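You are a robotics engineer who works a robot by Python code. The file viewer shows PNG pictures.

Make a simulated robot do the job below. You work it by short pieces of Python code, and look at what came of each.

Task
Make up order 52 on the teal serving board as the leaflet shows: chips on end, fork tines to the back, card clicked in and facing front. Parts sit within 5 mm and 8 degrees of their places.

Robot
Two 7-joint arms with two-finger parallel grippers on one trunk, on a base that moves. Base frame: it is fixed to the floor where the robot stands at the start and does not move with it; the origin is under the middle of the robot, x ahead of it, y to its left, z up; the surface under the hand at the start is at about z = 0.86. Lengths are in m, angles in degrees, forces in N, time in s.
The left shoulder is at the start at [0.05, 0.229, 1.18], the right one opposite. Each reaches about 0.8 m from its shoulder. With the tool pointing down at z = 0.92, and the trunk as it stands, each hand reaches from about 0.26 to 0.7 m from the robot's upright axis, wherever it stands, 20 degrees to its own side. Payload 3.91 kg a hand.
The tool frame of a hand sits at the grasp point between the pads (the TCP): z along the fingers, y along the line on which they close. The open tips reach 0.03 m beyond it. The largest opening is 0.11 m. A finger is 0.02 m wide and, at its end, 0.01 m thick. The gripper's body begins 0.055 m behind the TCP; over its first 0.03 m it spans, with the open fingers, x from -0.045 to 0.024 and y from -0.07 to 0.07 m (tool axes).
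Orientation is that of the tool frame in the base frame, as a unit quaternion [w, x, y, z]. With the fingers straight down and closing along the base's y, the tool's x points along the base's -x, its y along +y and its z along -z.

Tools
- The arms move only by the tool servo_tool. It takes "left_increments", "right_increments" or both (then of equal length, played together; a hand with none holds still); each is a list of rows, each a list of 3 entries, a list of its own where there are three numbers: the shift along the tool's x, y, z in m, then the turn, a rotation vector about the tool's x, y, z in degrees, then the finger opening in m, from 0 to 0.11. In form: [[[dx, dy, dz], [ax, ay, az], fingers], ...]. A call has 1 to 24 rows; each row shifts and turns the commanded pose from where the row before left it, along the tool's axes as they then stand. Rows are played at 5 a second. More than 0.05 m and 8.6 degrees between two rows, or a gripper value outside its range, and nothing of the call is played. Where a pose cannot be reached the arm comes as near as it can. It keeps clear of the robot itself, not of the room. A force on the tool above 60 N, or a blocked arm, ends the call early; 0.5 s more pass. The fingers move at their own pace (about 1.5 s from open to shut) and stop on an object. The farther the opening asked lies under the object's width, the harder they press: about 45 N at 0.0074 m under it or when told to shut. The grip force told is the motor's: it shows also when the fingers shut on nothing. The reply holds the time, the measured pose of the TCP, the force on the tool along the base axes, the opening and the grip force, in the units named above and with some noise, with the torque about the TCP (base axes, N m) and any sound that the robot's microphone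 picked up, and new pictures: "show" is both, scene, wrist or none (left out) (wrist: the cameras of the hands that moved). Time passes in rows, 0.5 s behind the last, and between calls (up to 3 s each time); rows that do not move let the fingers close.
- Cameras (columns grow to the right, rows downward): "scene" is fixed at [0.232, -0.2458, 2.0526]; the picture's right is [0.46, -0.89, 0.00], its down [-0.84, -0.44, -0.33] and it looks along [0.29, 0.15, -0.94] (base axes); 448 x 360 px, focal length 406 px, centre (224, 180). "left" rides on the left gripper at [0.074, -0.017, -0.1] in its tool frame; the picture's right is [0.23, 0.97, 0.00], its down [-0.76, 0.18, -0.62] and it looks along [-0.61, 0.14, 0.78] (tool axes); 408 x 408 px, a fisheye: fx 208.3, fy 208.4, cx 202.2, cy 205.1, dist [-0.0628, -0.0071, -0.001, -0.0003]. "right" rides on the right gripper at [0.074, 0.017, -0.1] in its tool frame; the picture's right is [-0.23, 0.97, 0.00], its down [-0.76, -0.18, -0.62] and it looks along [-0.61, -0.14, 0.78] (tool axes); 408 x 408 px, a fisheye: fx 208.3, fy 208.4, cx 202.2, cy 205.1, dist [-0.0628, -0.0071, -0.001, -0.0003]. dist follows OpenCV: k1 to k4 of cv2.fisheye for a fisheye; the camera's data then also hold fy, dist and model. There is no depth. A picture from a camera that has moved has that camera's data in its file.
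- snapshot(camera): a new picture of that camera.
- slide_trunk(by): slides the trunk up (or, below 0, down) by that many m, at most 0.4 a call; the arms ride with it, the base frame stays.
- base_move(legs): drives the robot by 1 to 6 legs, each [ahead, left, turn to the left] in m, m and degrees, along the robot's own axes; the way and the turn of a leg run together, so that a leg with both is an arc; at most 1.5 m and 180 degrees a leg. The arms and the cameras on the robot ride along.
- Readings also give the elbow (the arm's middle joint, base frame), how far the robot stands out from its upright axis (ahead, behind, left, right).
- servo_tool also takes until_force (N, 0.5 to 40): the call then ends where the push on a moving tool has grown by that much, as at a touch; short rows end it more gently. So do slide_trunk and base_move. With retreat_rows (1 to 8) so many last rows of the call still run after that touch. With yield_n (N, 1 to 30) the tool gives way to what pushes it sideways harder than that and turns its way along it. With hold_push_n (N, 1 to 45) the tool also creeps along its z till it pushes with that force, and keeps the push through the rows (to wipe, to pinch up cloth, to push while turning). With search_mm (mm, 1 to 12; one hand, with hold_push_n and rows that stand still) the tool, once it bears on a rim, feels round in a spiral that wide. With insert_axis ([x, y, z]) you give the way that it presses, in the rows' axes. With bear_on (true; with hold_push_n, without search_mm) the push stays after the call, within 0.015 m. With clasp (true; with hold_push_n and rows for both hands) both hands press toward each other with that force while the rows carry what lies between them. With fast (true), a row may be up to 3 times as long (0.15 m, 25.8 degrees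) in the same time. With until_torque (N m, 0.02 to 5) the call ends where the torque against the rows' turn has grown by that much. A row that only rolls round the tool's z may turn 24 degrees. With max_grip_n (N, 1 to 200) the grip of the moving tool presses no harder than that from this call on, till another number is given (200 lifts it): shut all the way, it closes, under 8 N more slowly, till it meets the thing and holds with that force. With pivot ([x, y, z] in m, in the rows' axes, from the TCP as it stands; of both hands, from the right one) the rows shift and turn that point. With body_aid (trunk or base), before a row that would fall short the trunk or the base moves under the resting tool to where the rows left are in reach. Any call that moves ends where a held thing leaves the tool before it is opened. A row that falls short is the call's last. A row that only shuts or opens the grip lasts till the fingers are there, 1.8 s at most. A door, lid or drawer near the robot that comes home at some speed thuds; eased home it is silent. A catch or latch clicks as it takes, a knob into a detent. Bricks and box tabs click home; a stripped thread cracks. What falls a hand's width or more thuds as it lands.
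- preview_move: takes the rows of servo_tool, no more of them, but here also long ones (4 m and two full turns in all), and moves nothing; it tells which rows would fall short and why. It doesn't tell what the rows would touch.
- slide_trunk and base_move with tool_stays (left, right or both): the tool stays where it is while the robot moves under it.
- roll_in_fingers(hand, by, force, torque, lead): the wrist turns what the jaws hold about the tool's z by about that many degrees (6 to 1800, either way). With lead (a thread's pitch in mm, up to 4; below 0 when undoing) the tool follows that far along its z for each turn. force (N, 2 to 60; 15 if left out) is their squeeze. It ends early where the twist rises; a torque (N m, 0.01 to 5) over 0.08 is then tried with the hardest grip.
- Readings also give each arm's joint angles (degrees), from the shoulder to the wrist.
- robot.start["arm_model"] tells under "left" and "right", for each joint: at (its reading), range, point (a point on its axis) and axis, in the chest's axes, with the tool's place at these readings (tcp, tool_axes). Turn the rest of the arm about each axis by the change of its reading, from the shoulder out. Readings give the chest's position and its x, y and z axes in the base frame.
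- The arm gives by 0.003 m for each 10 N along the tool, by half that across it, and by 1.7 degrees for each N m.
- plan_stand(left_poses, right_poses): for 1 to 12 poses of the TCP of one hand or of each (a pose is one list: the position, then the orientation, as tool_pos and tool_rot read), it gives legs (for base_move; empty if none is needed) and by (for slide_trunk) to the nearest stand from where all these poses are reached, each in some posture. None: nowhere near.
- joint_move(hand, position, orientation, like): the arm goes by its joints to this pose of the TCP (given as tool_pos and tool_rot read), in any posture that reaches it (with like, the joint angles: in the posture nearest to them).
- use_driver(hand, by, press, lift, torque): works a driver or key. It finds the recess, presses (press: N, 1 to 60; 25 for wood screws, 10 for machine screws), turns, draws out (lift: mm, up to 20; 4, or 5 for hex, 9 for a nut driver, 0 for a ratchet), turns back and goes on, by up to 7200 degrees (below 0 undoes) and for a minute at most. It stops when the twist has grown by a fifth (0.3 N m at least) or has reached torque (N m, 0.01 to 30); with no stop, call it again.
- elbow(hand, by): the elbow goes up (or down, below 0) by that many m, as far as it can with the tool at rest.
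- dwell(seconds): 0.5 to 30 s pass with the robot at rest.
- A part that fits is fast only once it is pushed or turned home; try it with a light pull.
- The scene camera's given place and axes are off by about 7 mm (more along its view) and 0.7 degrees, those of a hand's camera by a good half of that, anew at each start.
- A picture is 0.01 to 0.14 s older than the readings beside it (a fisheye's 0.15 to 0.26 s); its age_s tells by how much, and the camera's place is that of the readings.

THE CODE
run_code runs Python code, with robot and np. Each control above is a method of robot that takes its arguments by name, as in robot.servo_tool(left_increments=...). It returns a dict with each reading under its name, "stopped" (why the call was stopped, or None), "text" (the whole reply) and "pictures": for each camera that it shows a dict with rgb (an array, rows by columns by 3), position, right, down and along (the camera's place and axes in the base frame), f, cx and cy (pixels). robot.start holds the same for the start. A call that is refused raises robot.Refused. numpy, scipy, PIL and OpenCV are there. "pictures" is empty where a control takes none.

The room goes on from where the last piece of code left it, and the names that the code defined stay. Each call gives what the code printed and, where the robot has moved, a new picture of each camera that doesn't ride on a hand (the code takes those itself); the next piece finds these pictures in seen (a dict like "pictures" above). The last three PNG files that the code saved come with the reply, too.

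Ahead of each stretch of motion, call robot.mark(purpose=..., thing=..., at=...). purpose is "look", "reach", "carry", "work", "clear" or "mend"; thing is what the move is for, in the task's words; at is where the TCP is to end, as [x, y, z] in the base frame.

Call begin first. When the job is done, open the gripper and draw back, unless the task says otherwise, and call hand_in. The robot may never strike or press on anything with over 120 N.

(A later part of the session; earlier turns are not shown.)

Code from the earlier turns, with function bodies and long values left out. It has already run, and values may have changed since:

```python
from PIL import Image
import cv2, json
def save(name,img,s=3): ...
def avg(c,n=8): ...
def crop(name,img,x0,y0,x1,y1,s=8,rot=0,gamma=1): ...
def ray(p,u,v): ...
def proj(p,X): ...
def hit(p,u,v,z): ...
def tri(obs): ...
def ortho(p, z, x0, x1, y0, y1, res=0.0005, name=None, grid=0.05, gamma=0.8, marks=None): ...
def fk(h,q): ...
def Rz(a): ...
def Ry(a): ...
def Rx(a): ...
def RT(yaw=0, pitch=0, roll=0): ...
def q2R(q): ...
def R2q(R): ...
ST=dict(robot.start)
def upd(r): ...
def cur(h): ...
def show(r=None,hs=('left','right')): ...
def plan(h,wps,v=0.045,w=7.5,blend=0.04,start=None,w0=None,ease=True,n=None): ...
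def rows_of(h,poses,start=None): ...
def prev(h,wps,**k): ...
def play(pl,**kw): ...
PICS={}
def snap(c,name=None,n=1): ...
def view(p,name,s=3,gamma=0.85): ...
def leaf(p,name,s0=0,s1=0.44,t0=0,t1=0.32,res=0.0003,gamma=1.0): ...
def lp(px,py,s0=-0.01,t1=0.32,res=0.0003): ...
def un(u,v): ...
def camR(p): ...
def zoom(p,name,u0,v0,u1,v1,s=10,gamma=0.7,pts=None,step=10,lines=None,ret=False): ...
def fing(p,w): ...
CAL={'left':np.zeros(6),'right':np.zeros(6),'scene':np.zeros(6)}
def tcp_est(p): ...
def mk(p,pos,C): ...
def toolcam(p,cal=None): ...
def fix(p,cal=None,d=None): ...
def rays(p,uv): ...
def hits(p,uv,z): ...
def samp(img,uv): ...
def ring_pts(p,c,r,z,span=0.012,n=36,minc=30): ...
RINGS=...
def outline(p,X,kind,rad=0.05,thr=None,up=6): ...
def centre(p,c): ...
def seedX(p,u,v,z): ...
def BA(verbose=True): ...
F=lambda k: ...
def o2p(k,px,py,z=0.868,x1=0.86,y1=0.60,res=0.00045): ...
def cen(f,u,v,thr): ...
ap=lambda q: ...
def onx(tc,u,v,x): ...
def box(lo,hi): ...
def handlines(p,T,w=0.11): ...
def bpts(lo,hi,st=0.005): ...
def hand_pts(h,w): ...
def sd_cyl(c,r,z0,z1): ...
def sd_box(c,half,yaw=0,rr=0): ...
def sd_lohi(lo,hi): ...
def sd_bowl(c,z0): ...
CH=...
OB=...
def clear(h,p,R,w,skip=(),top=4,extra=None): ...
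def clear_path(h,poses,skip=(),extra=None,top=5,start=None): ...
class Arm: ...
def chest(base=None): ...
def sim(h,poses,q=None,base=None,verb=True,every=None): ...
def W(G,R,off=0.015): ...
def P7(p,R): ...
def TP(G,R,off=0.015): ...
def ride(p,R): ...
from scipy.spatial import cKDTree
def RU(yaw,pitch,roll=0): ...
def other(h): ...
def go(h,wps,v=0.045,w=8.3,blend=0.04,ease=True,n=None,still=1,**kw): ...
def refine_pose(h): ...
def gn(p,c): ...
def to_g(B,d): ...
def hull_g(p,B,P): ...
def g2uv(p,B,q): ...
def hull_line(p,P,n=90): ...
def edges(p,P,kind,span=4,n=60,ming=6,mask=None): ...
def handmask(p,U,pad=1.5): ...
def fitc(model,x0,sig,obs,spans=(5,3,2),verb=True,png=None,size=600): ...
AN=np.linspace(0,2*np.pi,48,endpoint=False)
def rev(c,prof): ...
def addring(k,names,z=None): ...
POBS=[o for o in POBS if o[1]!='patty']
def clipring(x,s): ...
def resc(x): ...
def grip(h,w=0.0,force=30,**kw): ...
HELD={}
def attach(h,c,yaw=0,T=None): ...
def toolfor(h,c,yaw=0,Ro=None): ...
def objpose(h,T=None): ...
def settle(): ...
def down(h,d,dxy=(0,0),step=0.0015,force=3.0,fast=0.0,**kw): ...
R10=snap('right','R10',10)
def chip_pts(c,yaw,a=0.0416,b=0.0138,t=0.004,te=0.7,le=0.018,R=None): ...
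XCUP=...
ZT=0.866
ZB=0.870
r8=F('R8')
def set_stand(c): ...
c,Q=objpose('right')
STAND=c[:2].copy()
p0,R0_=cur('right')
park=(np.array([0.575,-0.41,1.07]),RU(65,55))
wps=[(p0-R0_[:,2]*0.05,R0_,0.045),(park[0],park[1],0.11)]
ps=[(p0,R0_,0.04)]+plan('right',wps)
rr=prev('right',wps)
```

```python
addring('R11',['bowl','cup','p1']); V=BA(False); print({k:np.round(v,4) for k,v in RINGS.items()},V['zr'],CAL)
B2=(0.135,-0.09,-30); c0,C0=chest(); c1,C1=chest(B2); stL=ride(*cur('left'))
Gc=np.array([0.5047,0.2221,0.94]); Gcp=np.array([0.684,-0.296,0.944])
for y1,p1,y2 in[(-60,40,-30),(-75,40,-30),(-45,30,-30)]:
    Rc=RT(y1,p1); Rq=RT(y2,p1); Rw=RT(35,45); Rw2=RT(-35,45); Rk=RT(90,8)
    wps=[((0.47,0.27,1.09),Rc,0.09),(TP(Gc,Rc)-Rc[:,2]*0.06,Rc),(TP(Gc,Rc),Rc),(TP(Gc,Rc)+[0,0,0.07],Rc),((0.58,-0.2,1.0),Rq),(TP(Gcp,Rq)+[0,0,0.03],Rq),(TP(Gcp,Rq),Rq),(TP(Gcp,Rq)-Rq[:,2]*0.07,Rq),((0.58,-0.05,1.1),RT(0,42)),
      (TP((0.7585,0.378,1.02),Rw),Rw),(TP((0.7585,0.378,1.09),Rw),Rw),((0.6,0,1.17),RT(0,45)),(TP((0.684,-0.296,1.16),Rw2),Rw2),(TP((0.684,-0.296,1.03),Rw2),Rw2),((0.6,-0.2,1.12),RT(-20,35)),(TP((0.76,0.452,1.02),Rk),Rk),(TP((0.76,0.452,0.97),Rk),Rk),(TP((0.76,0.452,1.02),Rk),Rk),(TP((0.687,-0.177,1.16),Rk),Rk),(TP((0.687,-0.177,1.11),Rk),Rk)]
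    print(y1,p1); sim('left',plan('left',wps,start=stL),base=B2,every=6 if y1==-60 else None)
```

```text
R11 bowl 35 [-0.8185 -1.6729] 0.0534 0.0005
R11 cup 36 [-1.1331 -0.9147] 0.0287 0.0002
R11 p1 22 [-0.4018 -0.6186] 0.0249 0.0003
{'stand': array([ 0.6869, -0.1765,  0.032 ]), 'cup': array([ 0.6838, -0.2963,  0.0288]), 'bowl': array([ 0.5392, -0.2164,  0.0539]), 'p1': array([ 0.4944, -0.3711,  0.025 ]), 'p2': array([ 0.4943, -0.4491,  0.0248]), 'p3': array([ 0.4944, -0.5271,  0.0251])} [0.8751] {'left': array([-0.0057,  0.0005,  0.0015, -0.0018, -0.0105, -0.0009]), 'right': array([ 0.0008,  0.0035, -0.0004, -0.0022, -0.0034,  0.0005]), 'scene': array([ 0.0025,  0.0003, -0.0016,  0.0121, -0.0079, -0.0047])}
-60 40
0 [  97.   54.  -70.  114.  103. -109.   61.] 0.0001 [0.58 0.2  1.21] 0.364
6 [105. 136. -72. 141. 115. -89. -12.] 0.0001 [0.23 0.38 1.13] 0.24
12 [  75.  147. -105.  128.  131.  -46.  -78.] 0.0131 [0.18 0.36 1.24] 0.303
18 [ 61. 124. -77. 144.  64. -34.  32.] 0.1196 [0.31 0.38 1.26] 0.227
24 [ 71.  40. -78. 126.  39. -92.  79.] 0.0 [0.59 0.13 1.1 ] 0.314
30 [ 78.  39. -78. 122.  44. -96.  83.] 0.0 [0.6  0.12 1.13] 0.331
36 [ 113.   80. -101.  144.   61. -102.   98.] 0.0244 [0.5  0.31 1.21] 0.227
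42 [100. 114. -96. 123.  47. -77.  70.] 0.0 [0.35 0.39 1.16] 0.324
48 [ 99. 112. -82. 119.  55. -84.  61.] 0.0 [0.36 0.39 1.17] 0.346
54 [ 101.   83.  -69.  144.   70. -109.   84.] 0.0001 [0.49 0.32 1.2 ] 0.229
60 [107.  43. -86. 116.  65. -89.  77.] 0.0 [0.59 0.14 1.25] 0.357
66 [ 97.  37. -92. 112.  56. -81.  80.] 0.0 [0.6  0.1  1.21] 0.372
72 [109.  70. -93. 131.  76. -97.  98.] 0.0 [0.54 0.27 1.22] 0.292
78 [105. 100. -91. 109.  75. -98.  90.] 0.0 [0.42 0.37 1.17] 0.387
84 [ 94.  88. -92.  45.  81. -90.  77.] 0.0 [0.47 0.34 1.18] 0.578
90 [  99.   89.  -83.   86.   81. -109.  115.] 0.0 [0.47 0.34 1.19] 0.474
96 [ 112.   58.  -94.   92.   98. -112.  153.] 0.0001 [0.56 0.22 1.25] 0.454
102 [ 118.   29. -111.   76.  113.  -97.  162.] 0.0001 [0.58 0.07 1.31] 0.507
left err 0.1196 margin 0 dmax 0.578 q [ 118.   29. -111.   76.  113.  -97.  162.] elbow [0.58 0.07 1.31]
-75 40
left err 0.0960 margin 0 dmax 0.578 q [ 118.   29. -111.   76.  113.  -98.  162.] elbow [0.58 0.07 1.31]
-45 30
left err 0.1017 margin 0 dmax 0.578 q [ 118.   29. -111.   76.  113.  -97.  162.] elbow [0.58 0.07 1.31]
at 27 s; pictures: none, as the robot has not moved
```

```python
OB['cup']=sd_cyl((0.5047,0.2221),0.031,ZT,0.976)
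for k,(x,y,a) in CH.items(): OB['chip'+k]=sd_box((x,y,ZT+0.004),(0.0415,0.0137,0.004),a,0.003)
OB.pop('otherarm',None)
refine_pose('left'); refine_pose('right')
Gc=np.array([0.5047,0.2221,0.945]); Rc=RU(65,52); preC=TP(Gc,Rc)-Rc[:,2]*0.085+[0,0,0.005]
Gw=np.array([0.759,0.379,1.022]); Rw=RT(35,48); preW=TP(Gw,Rw)-Rw[:,2]*0.06
wR=[((0.53,-0.1,1.05),Rc,0.09),(preC,Rc,0.09)]; wL=[(preW,Rw,0.04)]
pR=plan('right',wR); pL=plan('left',wL,v=0.035,w=6)
print(len(pR),len(pL)); print(clear_path('right',pR)); print(clear_path('left',pL))
def mutual(pL,pR):
    out=[]
    for i in range(max(len(pL),len(pR))):
        a=pL[min(i,len(pL)-1)]; b=pR[min(i,len(pR)-1)]
        A=a[0]+np.vstack(hand_pts('left',0.11))@a[1].T; B=b[0]+np.vstack(hand_pts('right',0.11))@b[1].T
        out.append(round(cKDTree(A).query(B)[0].min(),3))
    return out
restR=[(TP(Gc,Rc),Rc),(TP(Gc,Rc)+[0,-0.005,0.06],Rc),(TP((0.56,-0.2,1.0),Rc),Rc),(TP((0.684,-0.296,0.975),Rc),Rc),(TP((0.684,-0.296,0.949),Rc),Rc)]
print(mutual(pL,plan('right',wR+restR[:2])))
prev('right',wR+restR); sim('right',plan('right',wR+restR))
Rw2=RT(-35,48)
restL=[(TP(Gw,Rw),Rw),(TP(Gw,Rw)+[0,0,0.075],Rw),(TP((0.72,0.1,1.165),RT(0,48)),RT(0,48)),(TP((0.684,-0.296,1.16),Rw2),Rw2),(TP((0.684,-0.296,1.03),Rw2),Rw2)]
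prev('left',wL+restL); _=sim('left',plan('left',wL+restL),every=3)
```

```text
15 12
[(43.3, 'f:cup', 14), (76.0, 'f:stand', 5), (95.9, 'f:green', 11), (102.4, 'f:egg', 13), (105.9, 'f:rice', 10)]
[(33.6, 'f:straw', 11), (79.0, 'f:card', 11), (113.5, 'b:straw', 11), (115.8, 'b:cup', 10), (116.4, 'b:shelf', 0)]
[np.float64(0.459), np.float64(0.433), np.float64(0.409), np.float64(0.386), np.float64(0.362), np.float64(0.327), np.float64(0.294), np.float64(0.262), np.float64(0.237), np.float64(0.218), np.float64(0.199), np.float64(0.169), np.float64(0.143), np.float64(0.121), np.float64(0.106), np.float64(0.091), np.float64(0.076), np.float64(0.069)]
32 rows; every row is in reach
right err 0.0001 margin 12 dmax 0.482 q [ 63.  62. -70.  83. -56.  52. -64.] elbow [ 0.33 -0.52  1.11]
31 rows; every row is in reach
0 [  97.   50.  -73.  108.   99. -109.   62.] 0.0001 [0.39 0.42 1.21] 0.39
3 [101.  57. -85. 108.  80. -97.  64.] 0.0 [0.36 0.45 1.22] 0.389
6 [ 99.  59. -91. 105.  58. -86.  74.] 0.0 [0.36 0.45 1.21] 0.404
9 [ 92.  56. -94.  91.  44. -74.  78.] 0.0 [0.37 0.44 1.18] 0.457
12 [ 99.  53. -90.  95.  51. -80.  71.] 0.0 [0.38 0.43 1.21] 0.443
15 [102.  45. -87. 102.  56. -81.  69.] 0.0 [0.41 0.4  1.23] 0.416
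18 [104.  31. -85. 100.  60. -80.  67.] 0.0 [0.45 0.34 1.25] 0.422
21 [104.  14. -85.  91.  61. -76.  66.] 0.0 [0.48 0.26 1.26] 0.457
24 [104.  -5. -85.  73.  63. -69.  57.] 0.0 [0.48 0.15 1.25] 0.515
27 [100. -20. -87.  54.  64. -60.  48.] 0.0001 [0.46 0.07 1.23] 0.561
30 [ 90. -19. -93.  57.  55. -54.  54.] 0.0001 [0.47 0.08 1.18] 0.555
left err 0.0001 margin 3 dmax 0.561 q [ 90. -19. -93.  57.  55. -54.  54.] elbow [0.47 0.08 1.18]
at 27 s; pictures: scene
```

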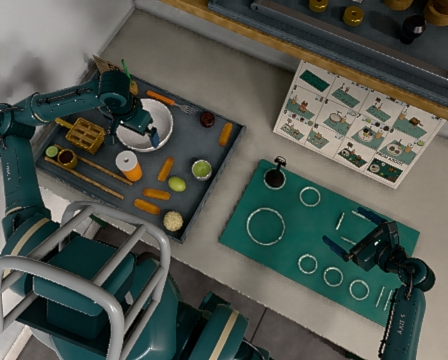

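```python
robot.mark(purpose='reach',thing='cup (right hand) and straw (left hand)',at=TP(Gc,Rc).tolist())
r=play({'left':pL,'right':pR}); r=settle(); show(r); print(ST['stands out'])
p=snap('right','R12',6); l=snap('left','L12',6); snap('scene','S12',4)
zoom(p,'a.png',0,0,408,300,3.6,0.7,step=20); zoom(l,'b.png',0,0,408,300,3.6,0.7,step=20)
```

```text
t 31.2 stopped None base [0.1324, -0.0276, -0.1] chest [0.1318, -0.0308, 1.1796]
  left [0.7129 0.3469 1.0721] z [ 0.606  0.426 -0.672] y [-0.575  0.818 -0.   ] w 0.0401 g 0.1 F [-0.4, 0.0, -0.7] T [0.02, 0.01, -0.02] 
    q [88.0, 58.5, -83.7, 100.4, 43.3, -83.4, 77.6] elb [0.3591, 0.4508, 1.1746]
  right [0.4716 0.1505 1.0137] z [ 0.33   0.717 -0.614] y [ 0.909 -0.417  0.001] w 0.0895 g 0.1 F [0.6, -0.2, -0.6] T [0.03, -0.05, 0.02] 
    q [57.5, 3.8, -74.3, 115.4, -145.7, 70.6, 34.9] elb [0.4465, -0.2595, 1.0154]
   left_mean force [0.13, 0.05, 0.24]
   right_mean force [0.44, -0.07, -0.01]
[0.621, 0.295, 0.548, 0.297]
at 31 s; pictures: scene, a.png, b.png
```

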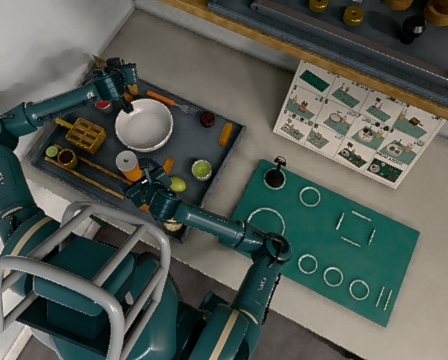

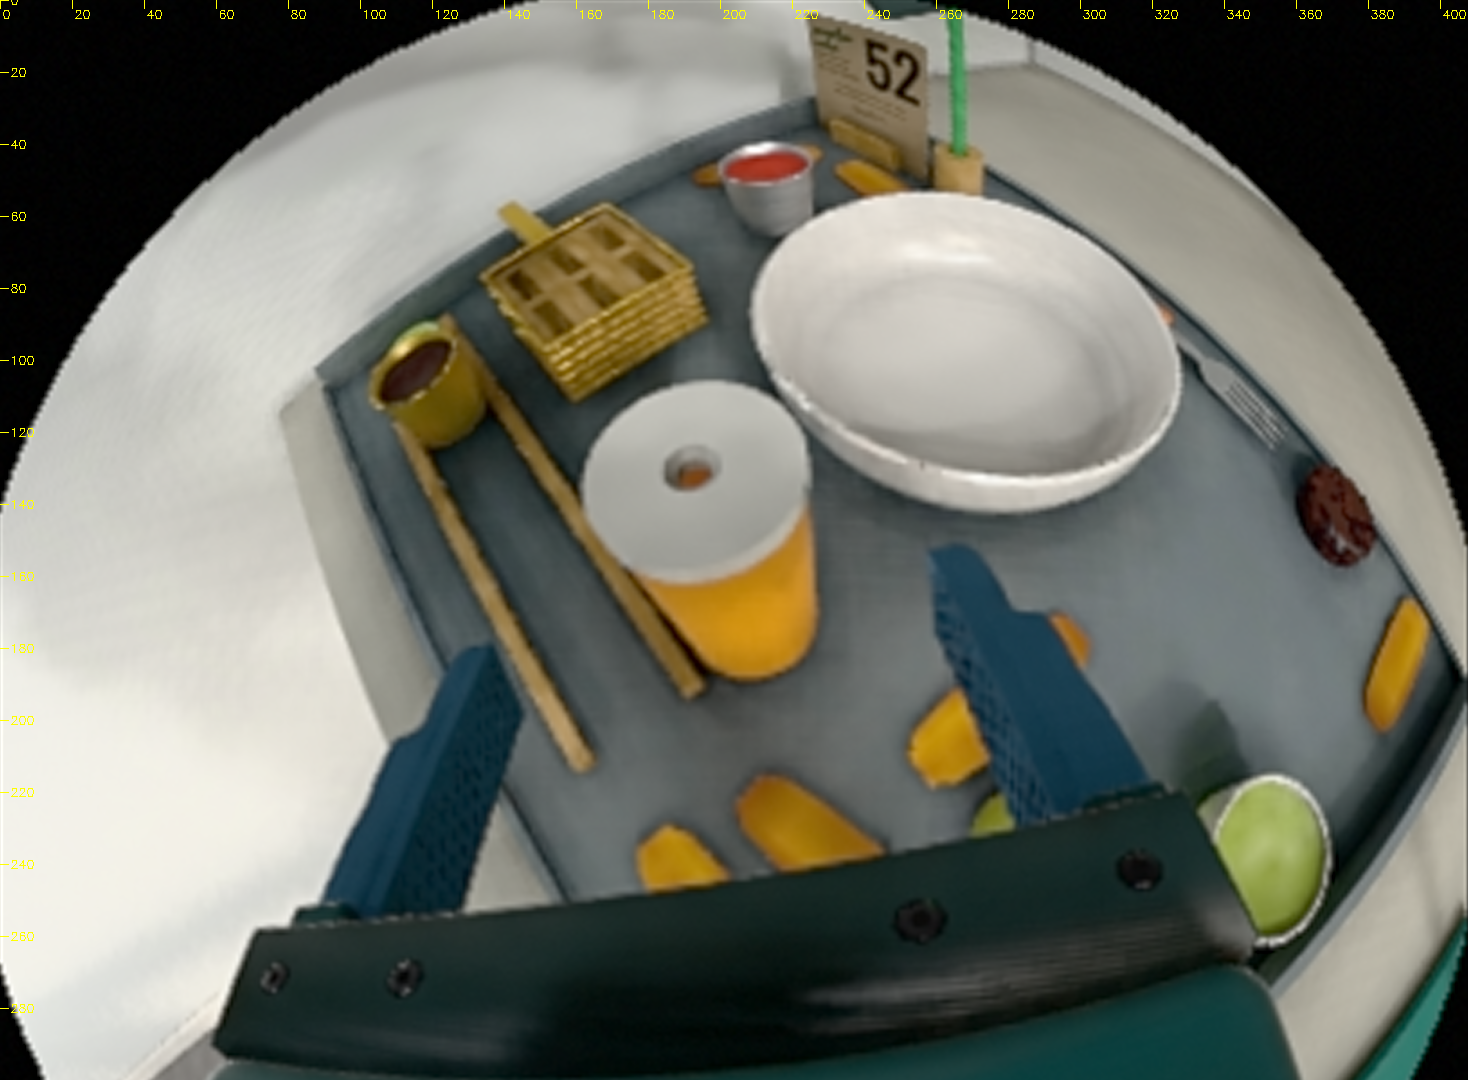

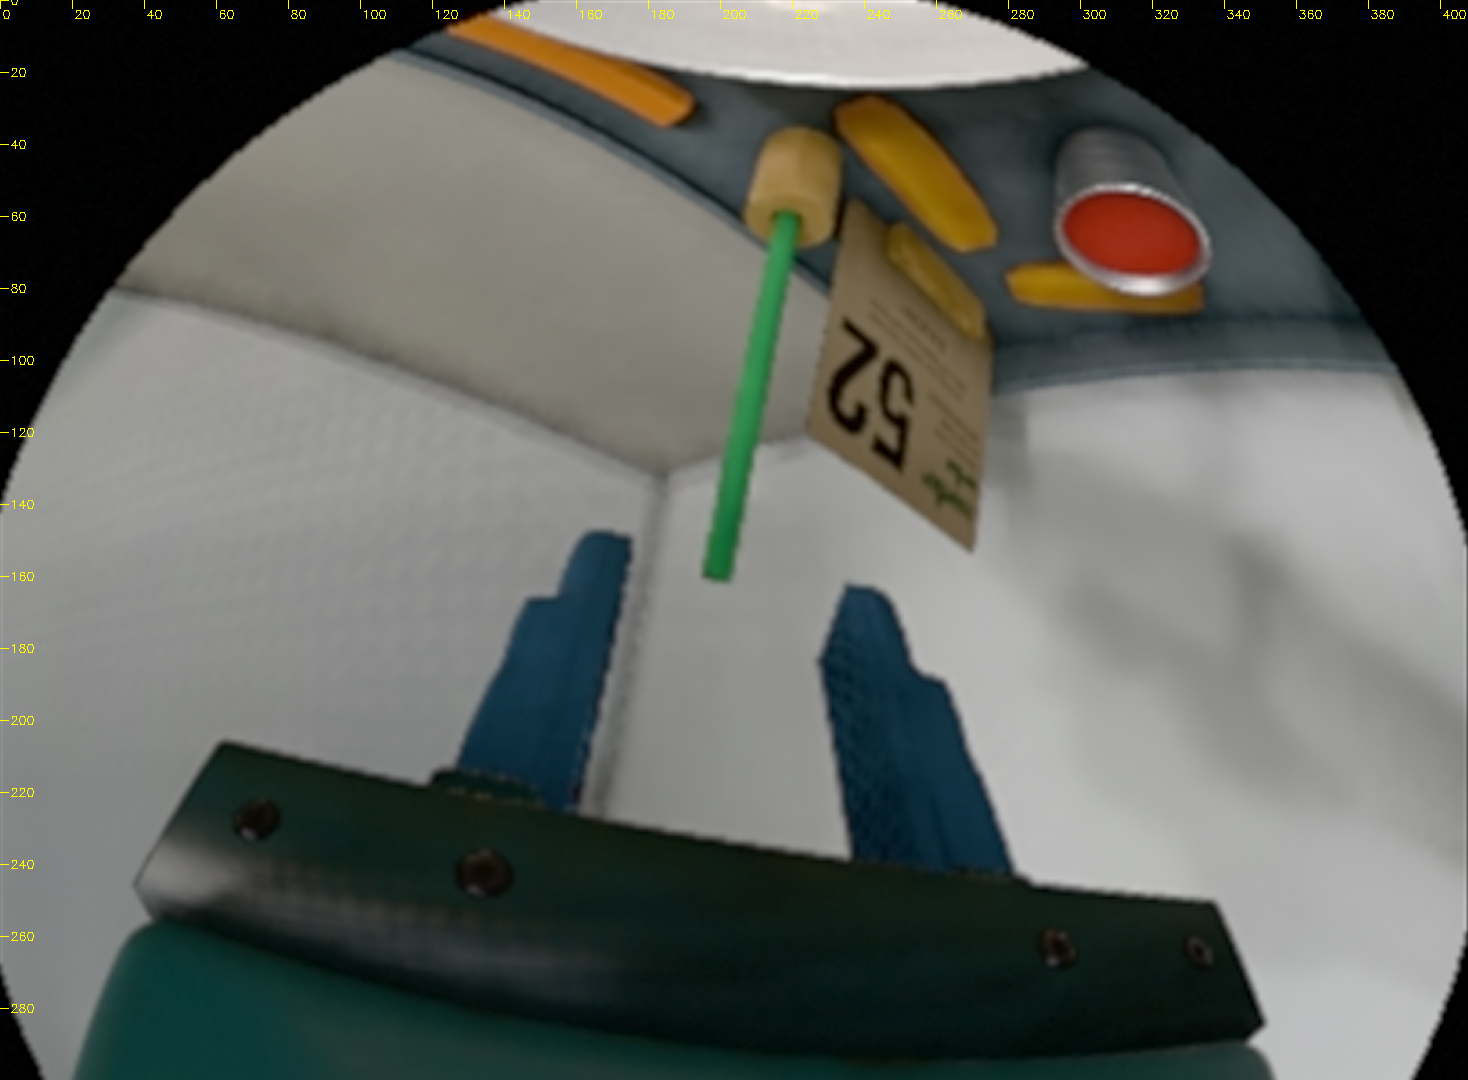

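```python
cupm=lambda x:rev(x,[(x[2],x[4]),(x[3]-0.001,x[5]-0.008),(x[3],x[5]),(x[3],x[5]-0.005)])
XCUP=fitc(cupm,XCUP,[.003,.003,.003,.003,.003,.003],[(F(k),'any') for k in['R12','L3','R10','L0','R0','S3']])
fitc(lambda x:cupm(np.r_[x,XCUP[2:]]),XCUP[:2],[.003,.003],[(F('R12'),'any')],png='a.png',size=500)
def rod(a,b,r):
    a=np.array(a);b=np.array(b); d=(b-a)/np.linalg.norm(b-a); e1=np.cross(d,[1,0.1,0]); e1/=np.linalg.norm(e1); e2=np.cross(d,e1); c=r*(np.cos(AN)[:,None]*e1+np.sin(AN)[:,None]*e2); return np.vstack([a+c,b+c])
XW=fitc(lambda x:rod([x[0],x[1],0.915],x[2:5],x[5]),[0.757,0.378,0.757,0.378,1.039,0.0035],[.004,.004,.004,.004,.004,.001],[(F(k),'green') for k in['L12','R12','R5','S1','R0']],png='b.png',size=380)
for nm,x0,ks in[('E',[0.727,0.408,0.8695,-92],['L12','S1','S11']),('F',[0.689,0.489,0.8695,-13],['L12','S1','S11'])]:
    x=fitc(lambda x:chip_pts(x[:3],x[3],0.0413,0.0135,0.004,0.65,0.021),x0,[.004,.004,.0005,3],[(F(k),'or') for k in ks],png=None); CH[nm]=(x[0],x[1],x[3])
ims=[zoom(PICS[k],None,u-h,v-h,u+h,v+h,350/h,0.7,ret=True,step=10) for k,(u,v),h in [('L12',(250,103),55),('R12',(243,30),30)]]
Image.fromarray(np.hstack(ims)).save('c.png')
```

```text
fit [0.5038 0.2222 0.0243 0.03   0.8673 0.976 ] sd [0.0001 0.0002 0.0002 0.0002 0.0008 0.0004] n [58, 60, 47, 58, 60, 60] med px 0.24
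fit [0.5031 0.2224] sd [0.0002 0.0002] n [60] med px 0.22
fit [0.7596 0.38   0.7601 0.3798 1.037  0.0036] sd [0.0005 0.0006 0.0005 0.0006 0.0005 0.0001] n [59, 38, 59, 60, 60] med px 0.29
fit [  0.7274   0.4075   0.8755 -93.9335] sd [0.0007 0.0012 0.0016 0.3909] n [60, 60, 14] med px 0.32
fit [  0.6898   0.4852   0.8779 -16.326 ] sd [0.0007 0.0011 0.0011 0.6305] n [44, 60, 14] med px 0.21
at 31 s; pictures: a.png, b.png, c.png
```

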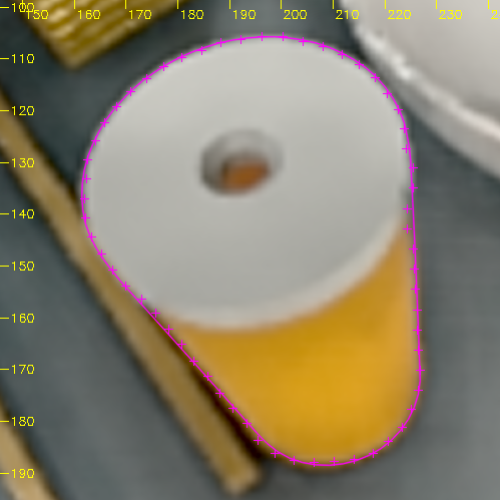

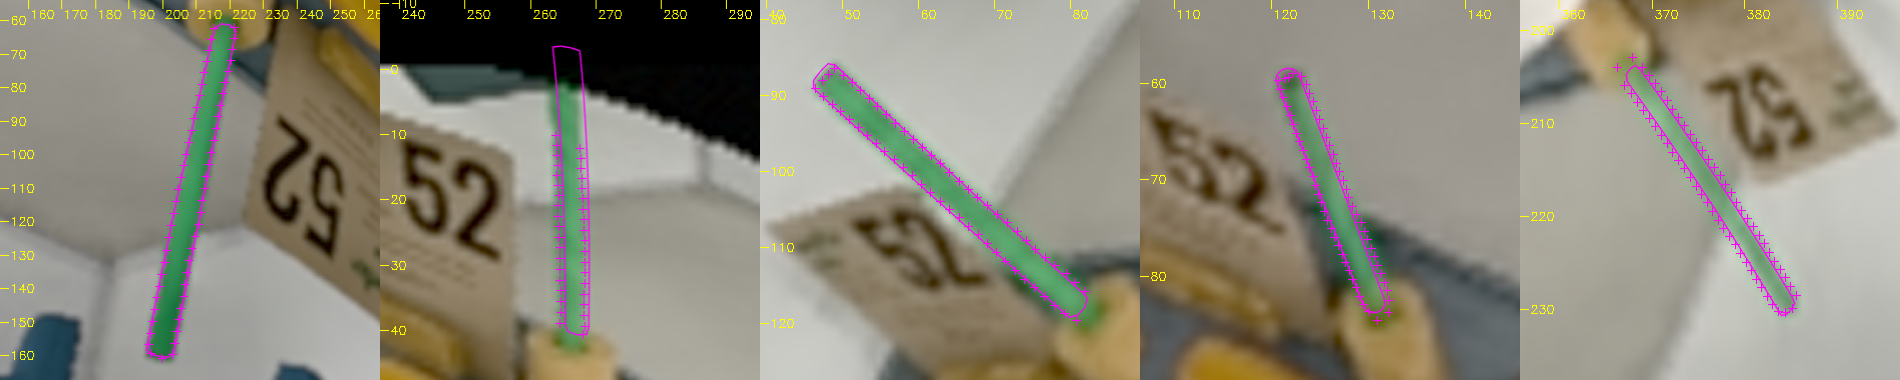

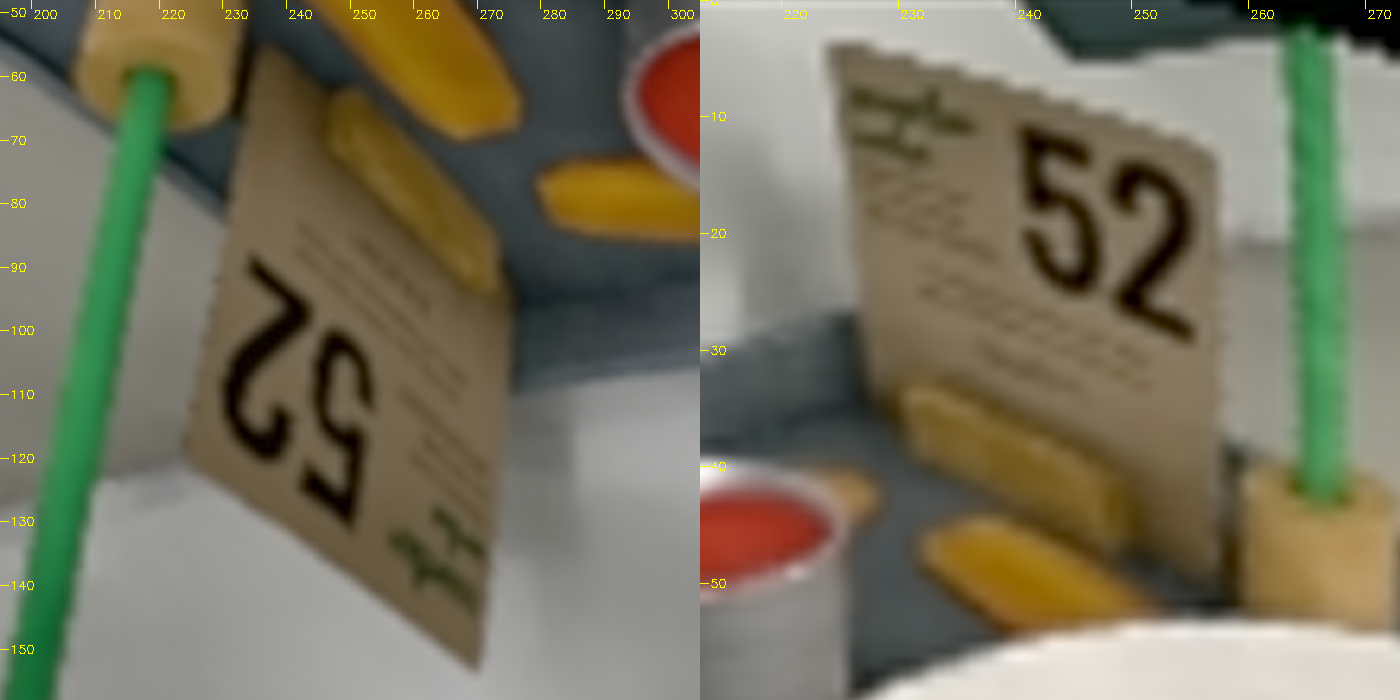

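```python
ims=[]
for k in['L12','R12','S1','R5']:
    c=outline(F(k),np.array([0.659,0.431,0.905]),'red',0.04); uv=centre(F(k),c); POBS.append((k,'redsauce',uv)); ims.append(cv2.resize(zoom(F(k),None,uv[0]-25,uv[1]-25,uv[0]+25,uv[1]+25,8,lines=[c],ret=True),(380,380)))
Image.fromarray(np.hstack(ims)).save('a.png')
POBS+=[('L12','cardTL',np.array([270.0,153.8])),('R12','cardTL',np.array([223.7,3.8])),('R0','cardTL',np.array([396.3,210.2])),('L12','cardTR',np.array([223.6,120.8])),('R12','cardTR',np.array([257.3,12.6])),('R0','cardTR',np.array([381.2,216.5]))]
for k in['L12','R5','S1','R0']:
    x=fitc(lambda x:rod(np.r_[XW[:2]+x[:2],0.915],XW[2:5]+x,XW[5]),[0,0,0],[.002,.002,.002],[(F(k),'green')],verb=False); POBS.append((k,'strawtop',proj(F(k),XW[2:5]+x)))
for k in['R12']:
    POBS.append((k,'lid',proj(F(k),np.array([0.5031,0.2224,0.9735]))))
V=BA()
```

```text
cost 35.48887491554413 1169
cleft [-0.0052  0.0002 -0.0005 -0.0023 -0.009  -0.0012] +- [0.0006 0.0003 0.0009 0.0013 0.0023 0.0014]
cright [ 0.0014  0.0038 -0.0024 -0.0018 -0.002   0.001 ] +- [0.0006 0.0003 0.0009 0.0011 0.0016 0.0013]
cscene [ 0.0015  0.0006  0.0023  0.0115 -0.0076 -0.0047] +- [0.0045 0.0046 0.0026 0.0037 0.0039 0.0015]
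dL0 [ 0.0004  0.      0.0004 -0.     -0.0005  0.0001] +- [0.0005 0.0005 0.0006 0.0011 0.0012 0.001 ]
dL12 [-0.0002  0.     -0.0004  0.      0.0003 -0.0001] +- [0.0005 0.0005 0.0006 0.0012 0.0012 0.0012]
dL3 [-0.0006  0.0004 -0.0001  0.0003  0.0001 -0.0002] +- [0.0005 0.0005 0.0005 0.0011 0.0011 0.001 ]
dR0 [ 0.0002 -0.0001  0.0003 -0.0003 -0.0004  0.    ] +- [0.0005 0.0005 0.0005 0.001  0.0011 0.001 ]
dR11 [ 0.      0.      0.0001  0.0002  0.     -0.0002] +- [0.0005 0.0005 0.0005 0.0012 0.0011 0.0011]
dR12 [ 0.0003 -0.0005 -0.0001  0.0001 -0.0003 -0.0002] +- [0.0005 0.0006 0.0005 0.0012 0.0012 0.0011]
dR5 [-0.0003  0.0001 -0.0001  0.0003  0.      0.    ] +- [0.0005 0.0005 0.0005 0.0011 0.0012 0.001 ]
dR8 [ 0.      0.0001 -0.0002  0.0001 -0.0002 -0.    ] +- [0.0005 0.0005 0.0006 0.0012 0.0012 0.0012]
rbowl [ 0.5386 -0.2168  0.054 ] +- [0.0005 0.0006 0.0002]
rcup [ 0.6835 -0.2969  0.0289] +- [0.0006 0.0006 0.0002]
rp1 [ 0.4936 -0.3719  0.025 ] +- [0.0006 0.0007 0.0002]
rp2 [ 0.4936 -0.45    0.0249] +- [0.0007 0.0009 0.0002]
rp3 [ 0.4937 -0.5283  0.0252] +- [0.0008 0.0011 0.0003]
rstand [ 0.6865 -0.1769  0.032 ] +- [0.0006 0.0006 0.0002]
zr [0.8761] +- [0.0008]
pcA [0.4301 0.1315 0.8685] +- [0.0007 0.0006 0.0017]
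pcB [0.4776 0.126  0.8683] +- [0.0007 0.0006 0.0017]
pcC [0.5597 0.1404 0.871 ] +- [0.0009 0.0006 0.0018]
pcD [0.7577 0.0308 0.868 ] +- [0.0028 0.0013 0.0038]
pcardTL [0.7713 0.5244 0.9756] +- [0.0054 0.0085 0.0039]
pcardTR [0.7635 0.4067 0.9827] +- [0.0057 0.0058 0.0042]
pegg [0.5341 0.0841 0.8726] +- [0.0008 0.0006 0.0018]
plid [0.5037 0.2225 0.9726] +- [0.0005 0.0006 0.0012]
predsauce [0.6593 0.4274 0.9097] +- [0.001 0.002 0.002]
pstrawtop [0.7587 0.3787 1.0374] +- [0.0013 0.0013 0.0009]
hand [ 0.0095  0.029   0.0561  0.0233  0.0253 -0.0649  0.0462 -0.0275 -0.0285 -0.0255 -0.0251] +- [0.0002 0.0006 0.0004 0.0005 0.0003 0.0008 0.0005 0.0007 0.0008 0.0008 0.0008]
{'S0stand': 0.1, 'S0cup': 0.1, 'S0bowl': 0.2, 'S0p1': 0.1, 'S0p2': 0.1, 'S0p3': 0.1, 'S1stand': 0.2, 'S1bowl': 0.2, 'S1p1': 0.1, 'S3stand': 0.2, 'S3cup': 0.1, 'S3bowl': 0.2, 'S3p1': 0.2, 'S3p2': 0.1, 'R0stand': 0.2, 'R0cup': 0.2, 'R0bowl': 0.2, 'R0p1': 0.2, 'R0p2': 0.2, 'R0p3': 0.2, 'L0stand': 0.1, 'L0cup': 0.1, 'L0bowl': 0.1, 'L3stand': 0.2, 'L3cup': 0.1, 'L3bowl': 0.2, 'R5stand': 0.2, 'R5cup': 0.2, 'R8bowl': 0.4, 'R11bowl': 0.3, 'R11cup': 0.1, 'R11p1': 0.2, 'S1cA': 0.1, 'S1cB': 0.3, 'S1cC': 0.4, 'S1cD': 0.0, 'S1egg': 0.2, 'R0cA': 0.3, 'R0cB': 0.5, 'R0cC': 0.3, 'R0cD': 0.0, 'R0egg': 0.1, 'L0cA': 0.5, 'L0cB': 0.3, 'L0cC': 0.6, 'L3cA': 0.4, 'L3cB': 0.5, 'L3cC': 0.2, 'L3egg': 0.1, 'S1lid': 0.1, 'R0lid': 0.4, 'L0lid': 0.6, 'L3lid': 0.9, 'L12redsauce': 0.4, 'R12redsauce': 0.3, 'S1redsauce': 0.4, 'R5redsauce': 0.4, 'L12cardTL': 0.3, 'R12cardTL': 0.5, 'R0cardTL': 0.4, 'L12cardTR': 0.2, 'R12cardTR': 0.1, 'R0cardTR': 0.7, 'L12strawtop': 0.2, 'R5strawtop': 0.6, 'S1strawtop': 0.4, 'R0strawtop': 0.6, 'R12lid': 0.4, 'handright': 0.6, 'handleft': 0.5, 'prior': 1.3, 'pcleft': 0.8, 'pcright': 0.5, 'pcscene': 0.5, 'pdL0': 0.4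, 'pdL12': 0.3, 'pdL3': 0.5, 'pdR0': 0.3, 'pdR11': 0.1, 'pdR12': 0.5, 'pdR5': 0.2, 'pdR8': 0.2}
at 31 s; pictures: a.png
```

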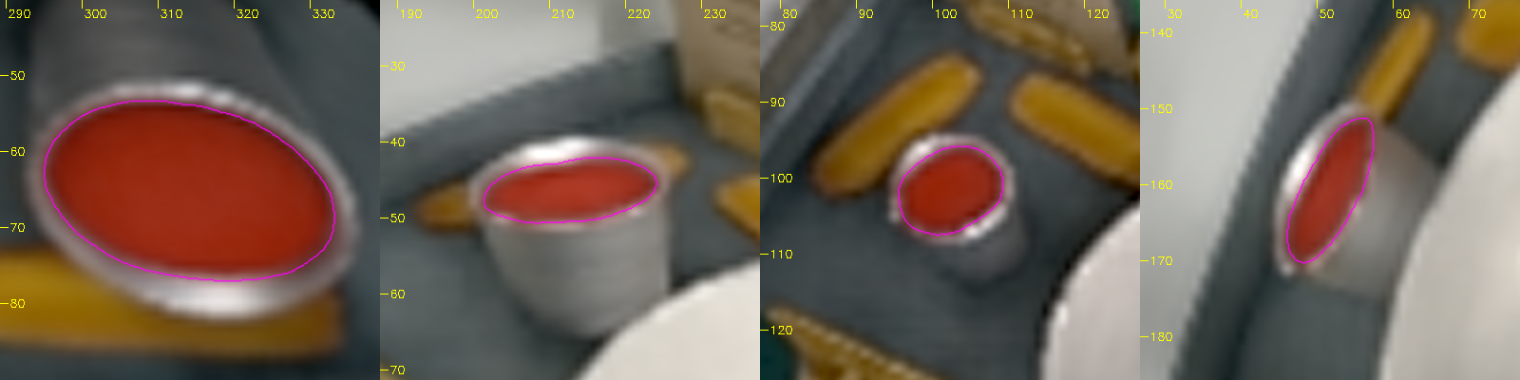

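```python
x=fitc(lambda x:cupm(np.r_[x,XCUP[2:]]),XCUP[:2],[.003,.003],[(F('R12'),'any')])
def pose_from(h,k):
    t,R=F(k)['T']; ST[h+'_tool_pos']=list(t); ST[h+'_tool_rot']=R2q(R)
pose_from('right','R12'); Gc=np.r_[x,0.946]
robot.mark(purpose='reach',thing='cup',at=TP(Gc,Rc).tolist())
wps=[(TP(Gc,Rc,0.012),Rc,0.08)]
print(clear_path('right',plan('right',wps)))
r=go('right',wps,v=0.03,still=0); r=grip('right',0.0,20); show(r,['right'])
p=snap('right','R13',4)
x2=fitc(lambda x:rev(x,[(0.03,x[2]),(0.03,x[2]-0.005)]),np.r_[x,0.976],[.003,.003,.002],[(F('R13'),(0,0,1))],png='a.png',size=700)
```

```text
fit [0.5035 0.2222] sd [0.0001 0.0002] n [60] med px 0.16
[(7.9, 'f:cup', 3), (24.5, 'b:cup', 3), (28.3, 'f:bowl', 3), (55.0, 'f:rail2', 3), (61.0, 'f:trayfloor', 3)]
t 34.3 stopped None base [0.1324, -0.0276, -0.1] chest [0.132, -0.0305, 1.1811]
  right [0.4997 0.2144 0.9537] z [ 0.337  0.711 -0.617] y [ 0.904 -0.428  0.   ] w 0.0569 g 17.2 F [1.4, 0.0, -0.1] T [-0.02, 0.01, 0.01] 
    q [54.6, -4.8, -79.8, 95.9, -150.7, 58.9, 32.3] elb [0.4333, -0.2158, 1.0081]
   left_mean force [-0.03, -0.22, -0.3]
   right_mean force [-0.07, 0.11, -0.04]
   right joints allow a turn about the tool's z of [80.0, -290.0]
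fit [0.5033 0.2215 0.9775] sd [0.0001 0.0002 0.0002] n [39] med px 0.18
at 34 s; pictures: scene, a.png
```

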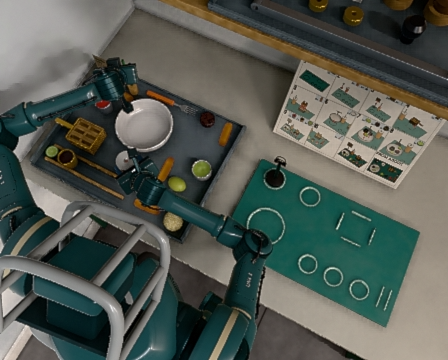

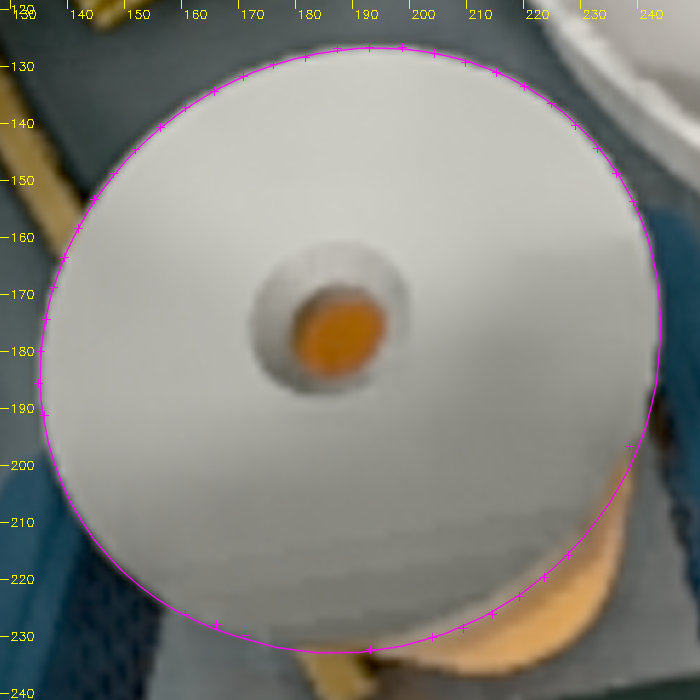

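```python
pose_from('right','R13'); attach('right',(x2[0],x2[1],ZT),0)
cC=np.array([*RINGS['cup'][:2],ZB]); del OB['cup']
def held_pts(h,P): return P@HELD[h][1].T+HELD[h][0]
ex=held_pts('right',rev((0,0),[(0.0245,0),(0.027,0.05),(0.03,0.11)]))
p0,R0_=cur('right')
wps=[toolfor('right',(0.505,0.205,0.935)),toolfor('right',(0.57,-0.18,0.935)),toolfor('right',cC+[-0.005,0.003,0.04]),toolfor('right',cC+[0,0,0.010])]
wps[0]=toolfor('right',(0.504,0.218,0.94))
ps=plan('right',wps,v=0.042); print(clear_path('right',ps[1:],extra=ex,start=ps[0][:2],top=8)); rr=prev('right',wps)
if 'every row' in rr['text']:
    robot.mark(purpose='carry',thing='cup',at=toolfor('right',cC)[0].tolist())
    r=play({'right':ps}); r=settle(); show(r,['right'])
    p=snap('right','R14',6); S=snap('scene','S14',6)
    c,Q=objpose('right',F('R14')['T']); print(c,cC)
    x3=fitc(lambda x:rev(x,[(0.03,x[2]),(0.03,x[2]-0.005)]),c+[0,0,0.111],[.003,.003,.002],[(F('R14'),(0,0,1))])
    ims=[]
    for k,hh in[('R14',75),('S14',25)]:
        q=F(k); u,v=proj(q,c+[0,0,0.04]); ims.append(zoom(q,None,u-hh,v-hh,u+hh,v+hh,350/hh,0.6,lines=[proj(q,rev(RINGS['cup'],[(0.029,0.876)])),proj(q,rev(c,[(0.0243,c[2])])),proj(q,rev(c,[(0.03,c[2]+0.11)]))],ret=True))
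    Image.fromarray(np.hstack([cv2.resize(i,(700,700)) for i in ims])).save('a.png')
```

```text
[(10.0, 'x:board', 16), (22.0, 'x:counter', 16), (27.8, 'x:rail2', 0), (32.5, 'x:green', 6), (33.6, 'x:trayfloor', 0), (40.2, 'x:stand', 13), (41.2, 'x:chipB', 0), (41.6, 'x:bowl', 0)]
17 rows; every row is in reach
t 38.8 stopped None base [0.1324, -0.0276, -0.1] chest [0.1322, -0.0306, 1.1812]
  right [ 0.6792 -0.3043  0.9673] z [ 0.335  0.714 -0.615] y [ 0.905 -0.426 -0.002] w 0.0562 g 17.3 F [-0.5, 0.3, -2.3] T [-0.01, -0.01, -0.03] 
    q [48.7, 57.7, -47.4, 84.3, -69.7, 60.1, -57.1] elb [0.325, -0.5135, 1.0735]
   left_mean force [-0.2, 0.08, -0.39]
   right_mean force [-0.07, -0.1, -2.41]
[ 0.6829 -0.2967  0.8794] [ 0.6835 -0.2969  0.87  ]
fit [ 0.6839 -0.2951  0.99  ] sd [0.0001 0.0002 0.0003] n [34] med px 0.23
at 39 s; pictures: scene, a.png
```

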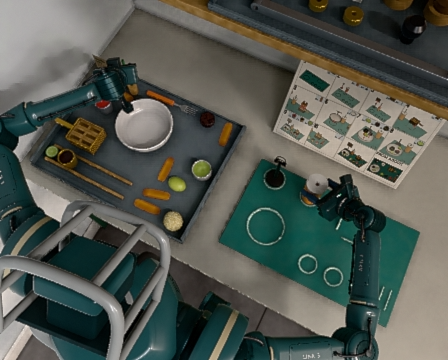

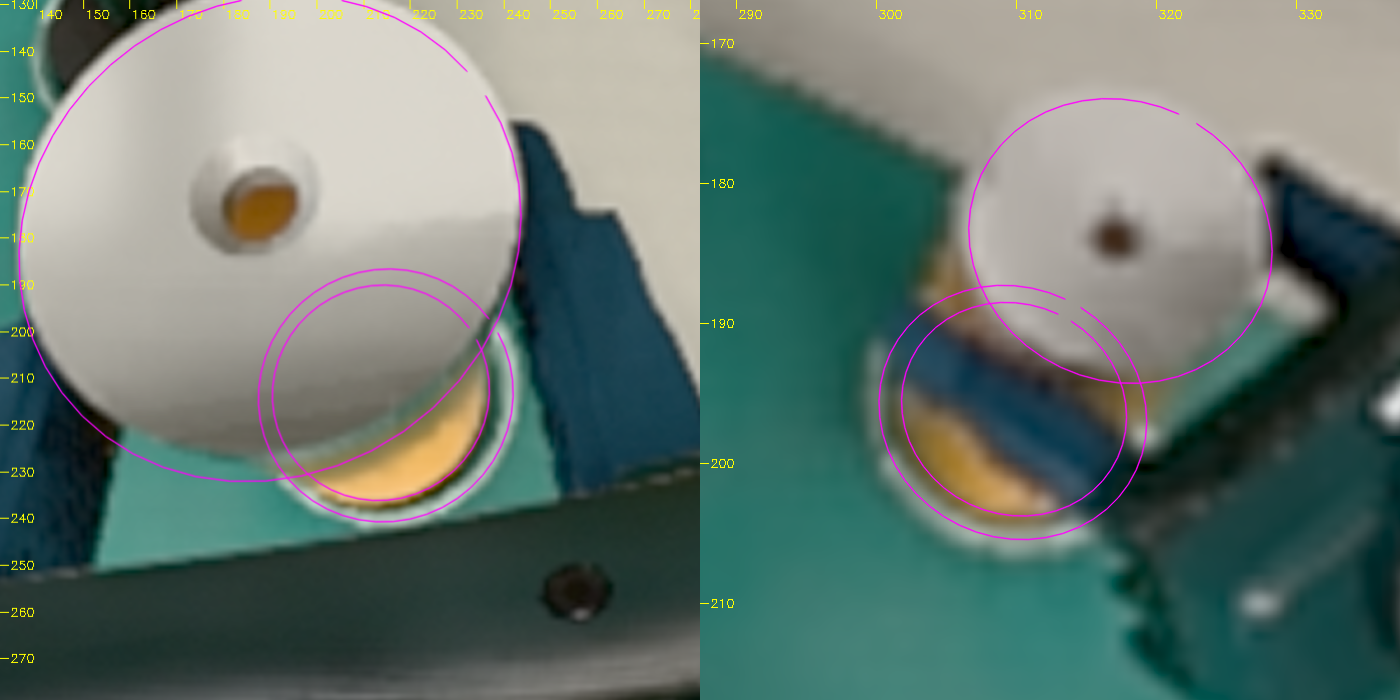

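```python
pose_from('right','R14')
r=down('right',0.016,(0.001,0.0008),fast=0.005,force=3.0); print(r['stopped'],r['right_wrist_force']); r2=settle(); show(r2,['right'])
p=snap('right','R15',4); c,Q=objpose('right',F('R15')['T']); print(c)
x3=fitc(lambda x:rev(x,[(0.03,x[2]),(0.03,x[2]-0.005)]),c+[0,0,0.111],[.003,.003,.002],[(F('R15'),(0,0,1))])
zoom(p,'a.png',125,115,275,265,6,0.6,lines=[proj(F('R15'),rev(RINGS['cup'],[(0.029,0.876)]))])
```

```text
stopped in row 7 (right hand): the force on the tool changed by as much as was asked; the commanded pose now lies on the row's line, as far along as the tool got [-1.0, -0.6, 0.4]
t 41.2 stopped None base [0.1324, -0.0276, -0.1] chest [0.132, -0.0306, 1.1812]
  right [ 0.6802 -0.3042  0.9582] z [ 0.338  0.712 -0.615] y [ 0.904 -0.428  0.002] w 0.0562 g 17.9 F [0.2, -0.2, 0.4] T [0.03, 0.0, -0.01] 
    q [47.8, 57.2, -47.5, 83.6, -69.7, 59.3, -58.2] elb [0.3246, -0.5116, 1.0723]
   left_mean force [0.43, 0.14, -0.29]
   right_mean force [0.05, -0.45, 0.08]
[ 0.6845 -0.2969  0.8709]
fit [ 0.6853 -0.2951  0.9815] sd [0.0001 0.0002 0.0003] n [35] med px 0.22
at 41 s; pictures: scene, a.png
```

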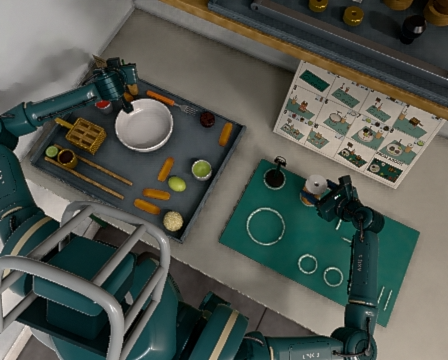

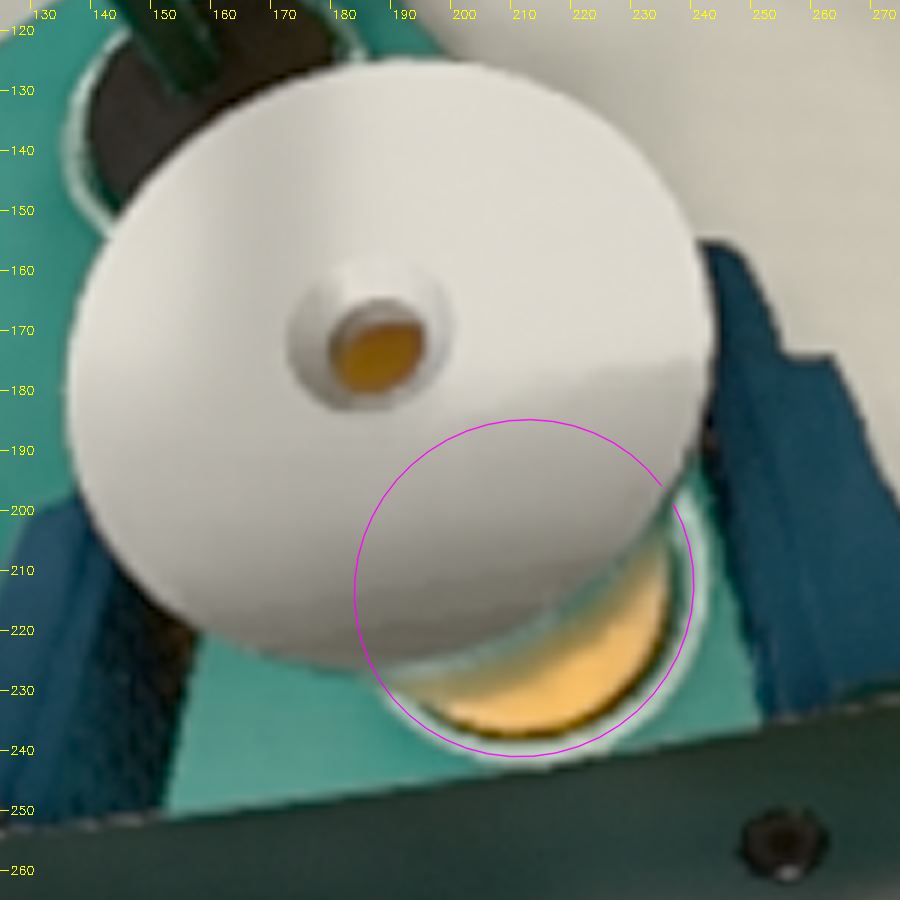

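```python
CUP=np.array([0.684,-0.2965]); OB['cup']=sd_cyl(CUP,0.031,ZB,0.981)
XW=fitc(lambda x:rod([x[0],x[1],0.915],x[2:5],x[5]),XW,[.004,.004,.004,.004,.004,.001],[(F(k),'green') for k in['L12','R12','R5','S1','R0']])
x=fitc(lambda x:rod(np.r_[XW[:2]+x[:2],0.915],XW[2:5]+x,XW[5]),[0,0,0],[.0007,.0007,.0007],[(F('L12'),'green')])
pose_from('right','R15'); pose_from('left','L12')
Gw=np.r_[XW[2:4]+x[:2],1.0215]
p0,R0_=cur('right')
pR=[(p0,R0_,0.085)]*3+plan('right',[(p0-R0_[:,2]*0.06,R0_,0.09),(park[0],park[1],0.11)])
pL=plan('left',[(TP(Gw,Rw,0.016),Rw,0.03)],v=0.02); pL=[(*cur('left'),0.04)]*3+pL
print(clear_path('right',pR[3:]),clear_path('left',pL))
robot.mark(purpose='clear',thing='cup (right hand); the left hand reaches for the straw',at=park[0].tolist())
r=play({'left':pL,'right':pR}); r=settle(); show(r)
p=snap('right','R16',6); l=snap('left','L16',6); snap('scene','S16',6)
zoom(l,'a.png',120,20,290,240,5,0.7,step=20,lines=[hull_line(F('L16'),rod([XW[0],XW[1],0.915],XW[2:5],XW[5]))]); zoom(p,'b.png',140,20,300,200,6,0.7,step=20)
```

```text
fit [0.7584 0.379  0.7592 0.3794 1.037  0.0036] sd [0.0005 0.0005 0.0005 0.0005 0.0005 0.0001] n [59, 40, 60, 60, 60] med px 0.19
fit [0.0001 0.0001 0.0001] sd [0.0005 0.0004 0.0005] n [59] med px 0.13
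[(13.7, 'f:cup', 0), (30.7, 'b:cup', 0), (66.5, 'f:board', 0), (78.5, 'f:counter', 0), (87.4, 'f:stand', 0)] [(9.0, 'f:straw', 5), (21.0, 'f:card', 7), (53.8, 'b:straw', 7), (91.7, 'f:strawhold', 7), (103.7, 'b:card', 7)]
t 44.4 stopped None base [0.1324, -0.0276, -0.1] chest [0.132, -0.0306, 1.1812]
  left [0.7497 0.3727 1.0329] z [ 0.607  0.423 -0.673] y [-0.573  0.819 -0.001] w 0.0306 g 0.0 F [0.1, -0.3, -0.4] T [0.0, -0.01, 0.01] 
    q [83.6, 55.4, -84.6, 89.3, 40.7, -74.3, 75.2] elb [0.3725, 0.4423, 1.1604]
  right [ 0.575  -0.4094  1.0711] z [ 0.346  0.74  -0.576] y [ 0.905 -0.426 -0.003] w 0.1097 g 0.1 F [-0.1, 0.3, -0.8] T [0.02, 0.03, 0.02] 
    q [38.1, 87.8, -36.5, 96.3, -42.1, 65.0, -68.0] elb [0.2095, -0.568, 1.1723]
   left_mean force [0.36, -0.29, 0.23]
   right_mean force [-0.24, -0.14, 0.16]
at 44 s; pictures: scene, a.png, b.png
```

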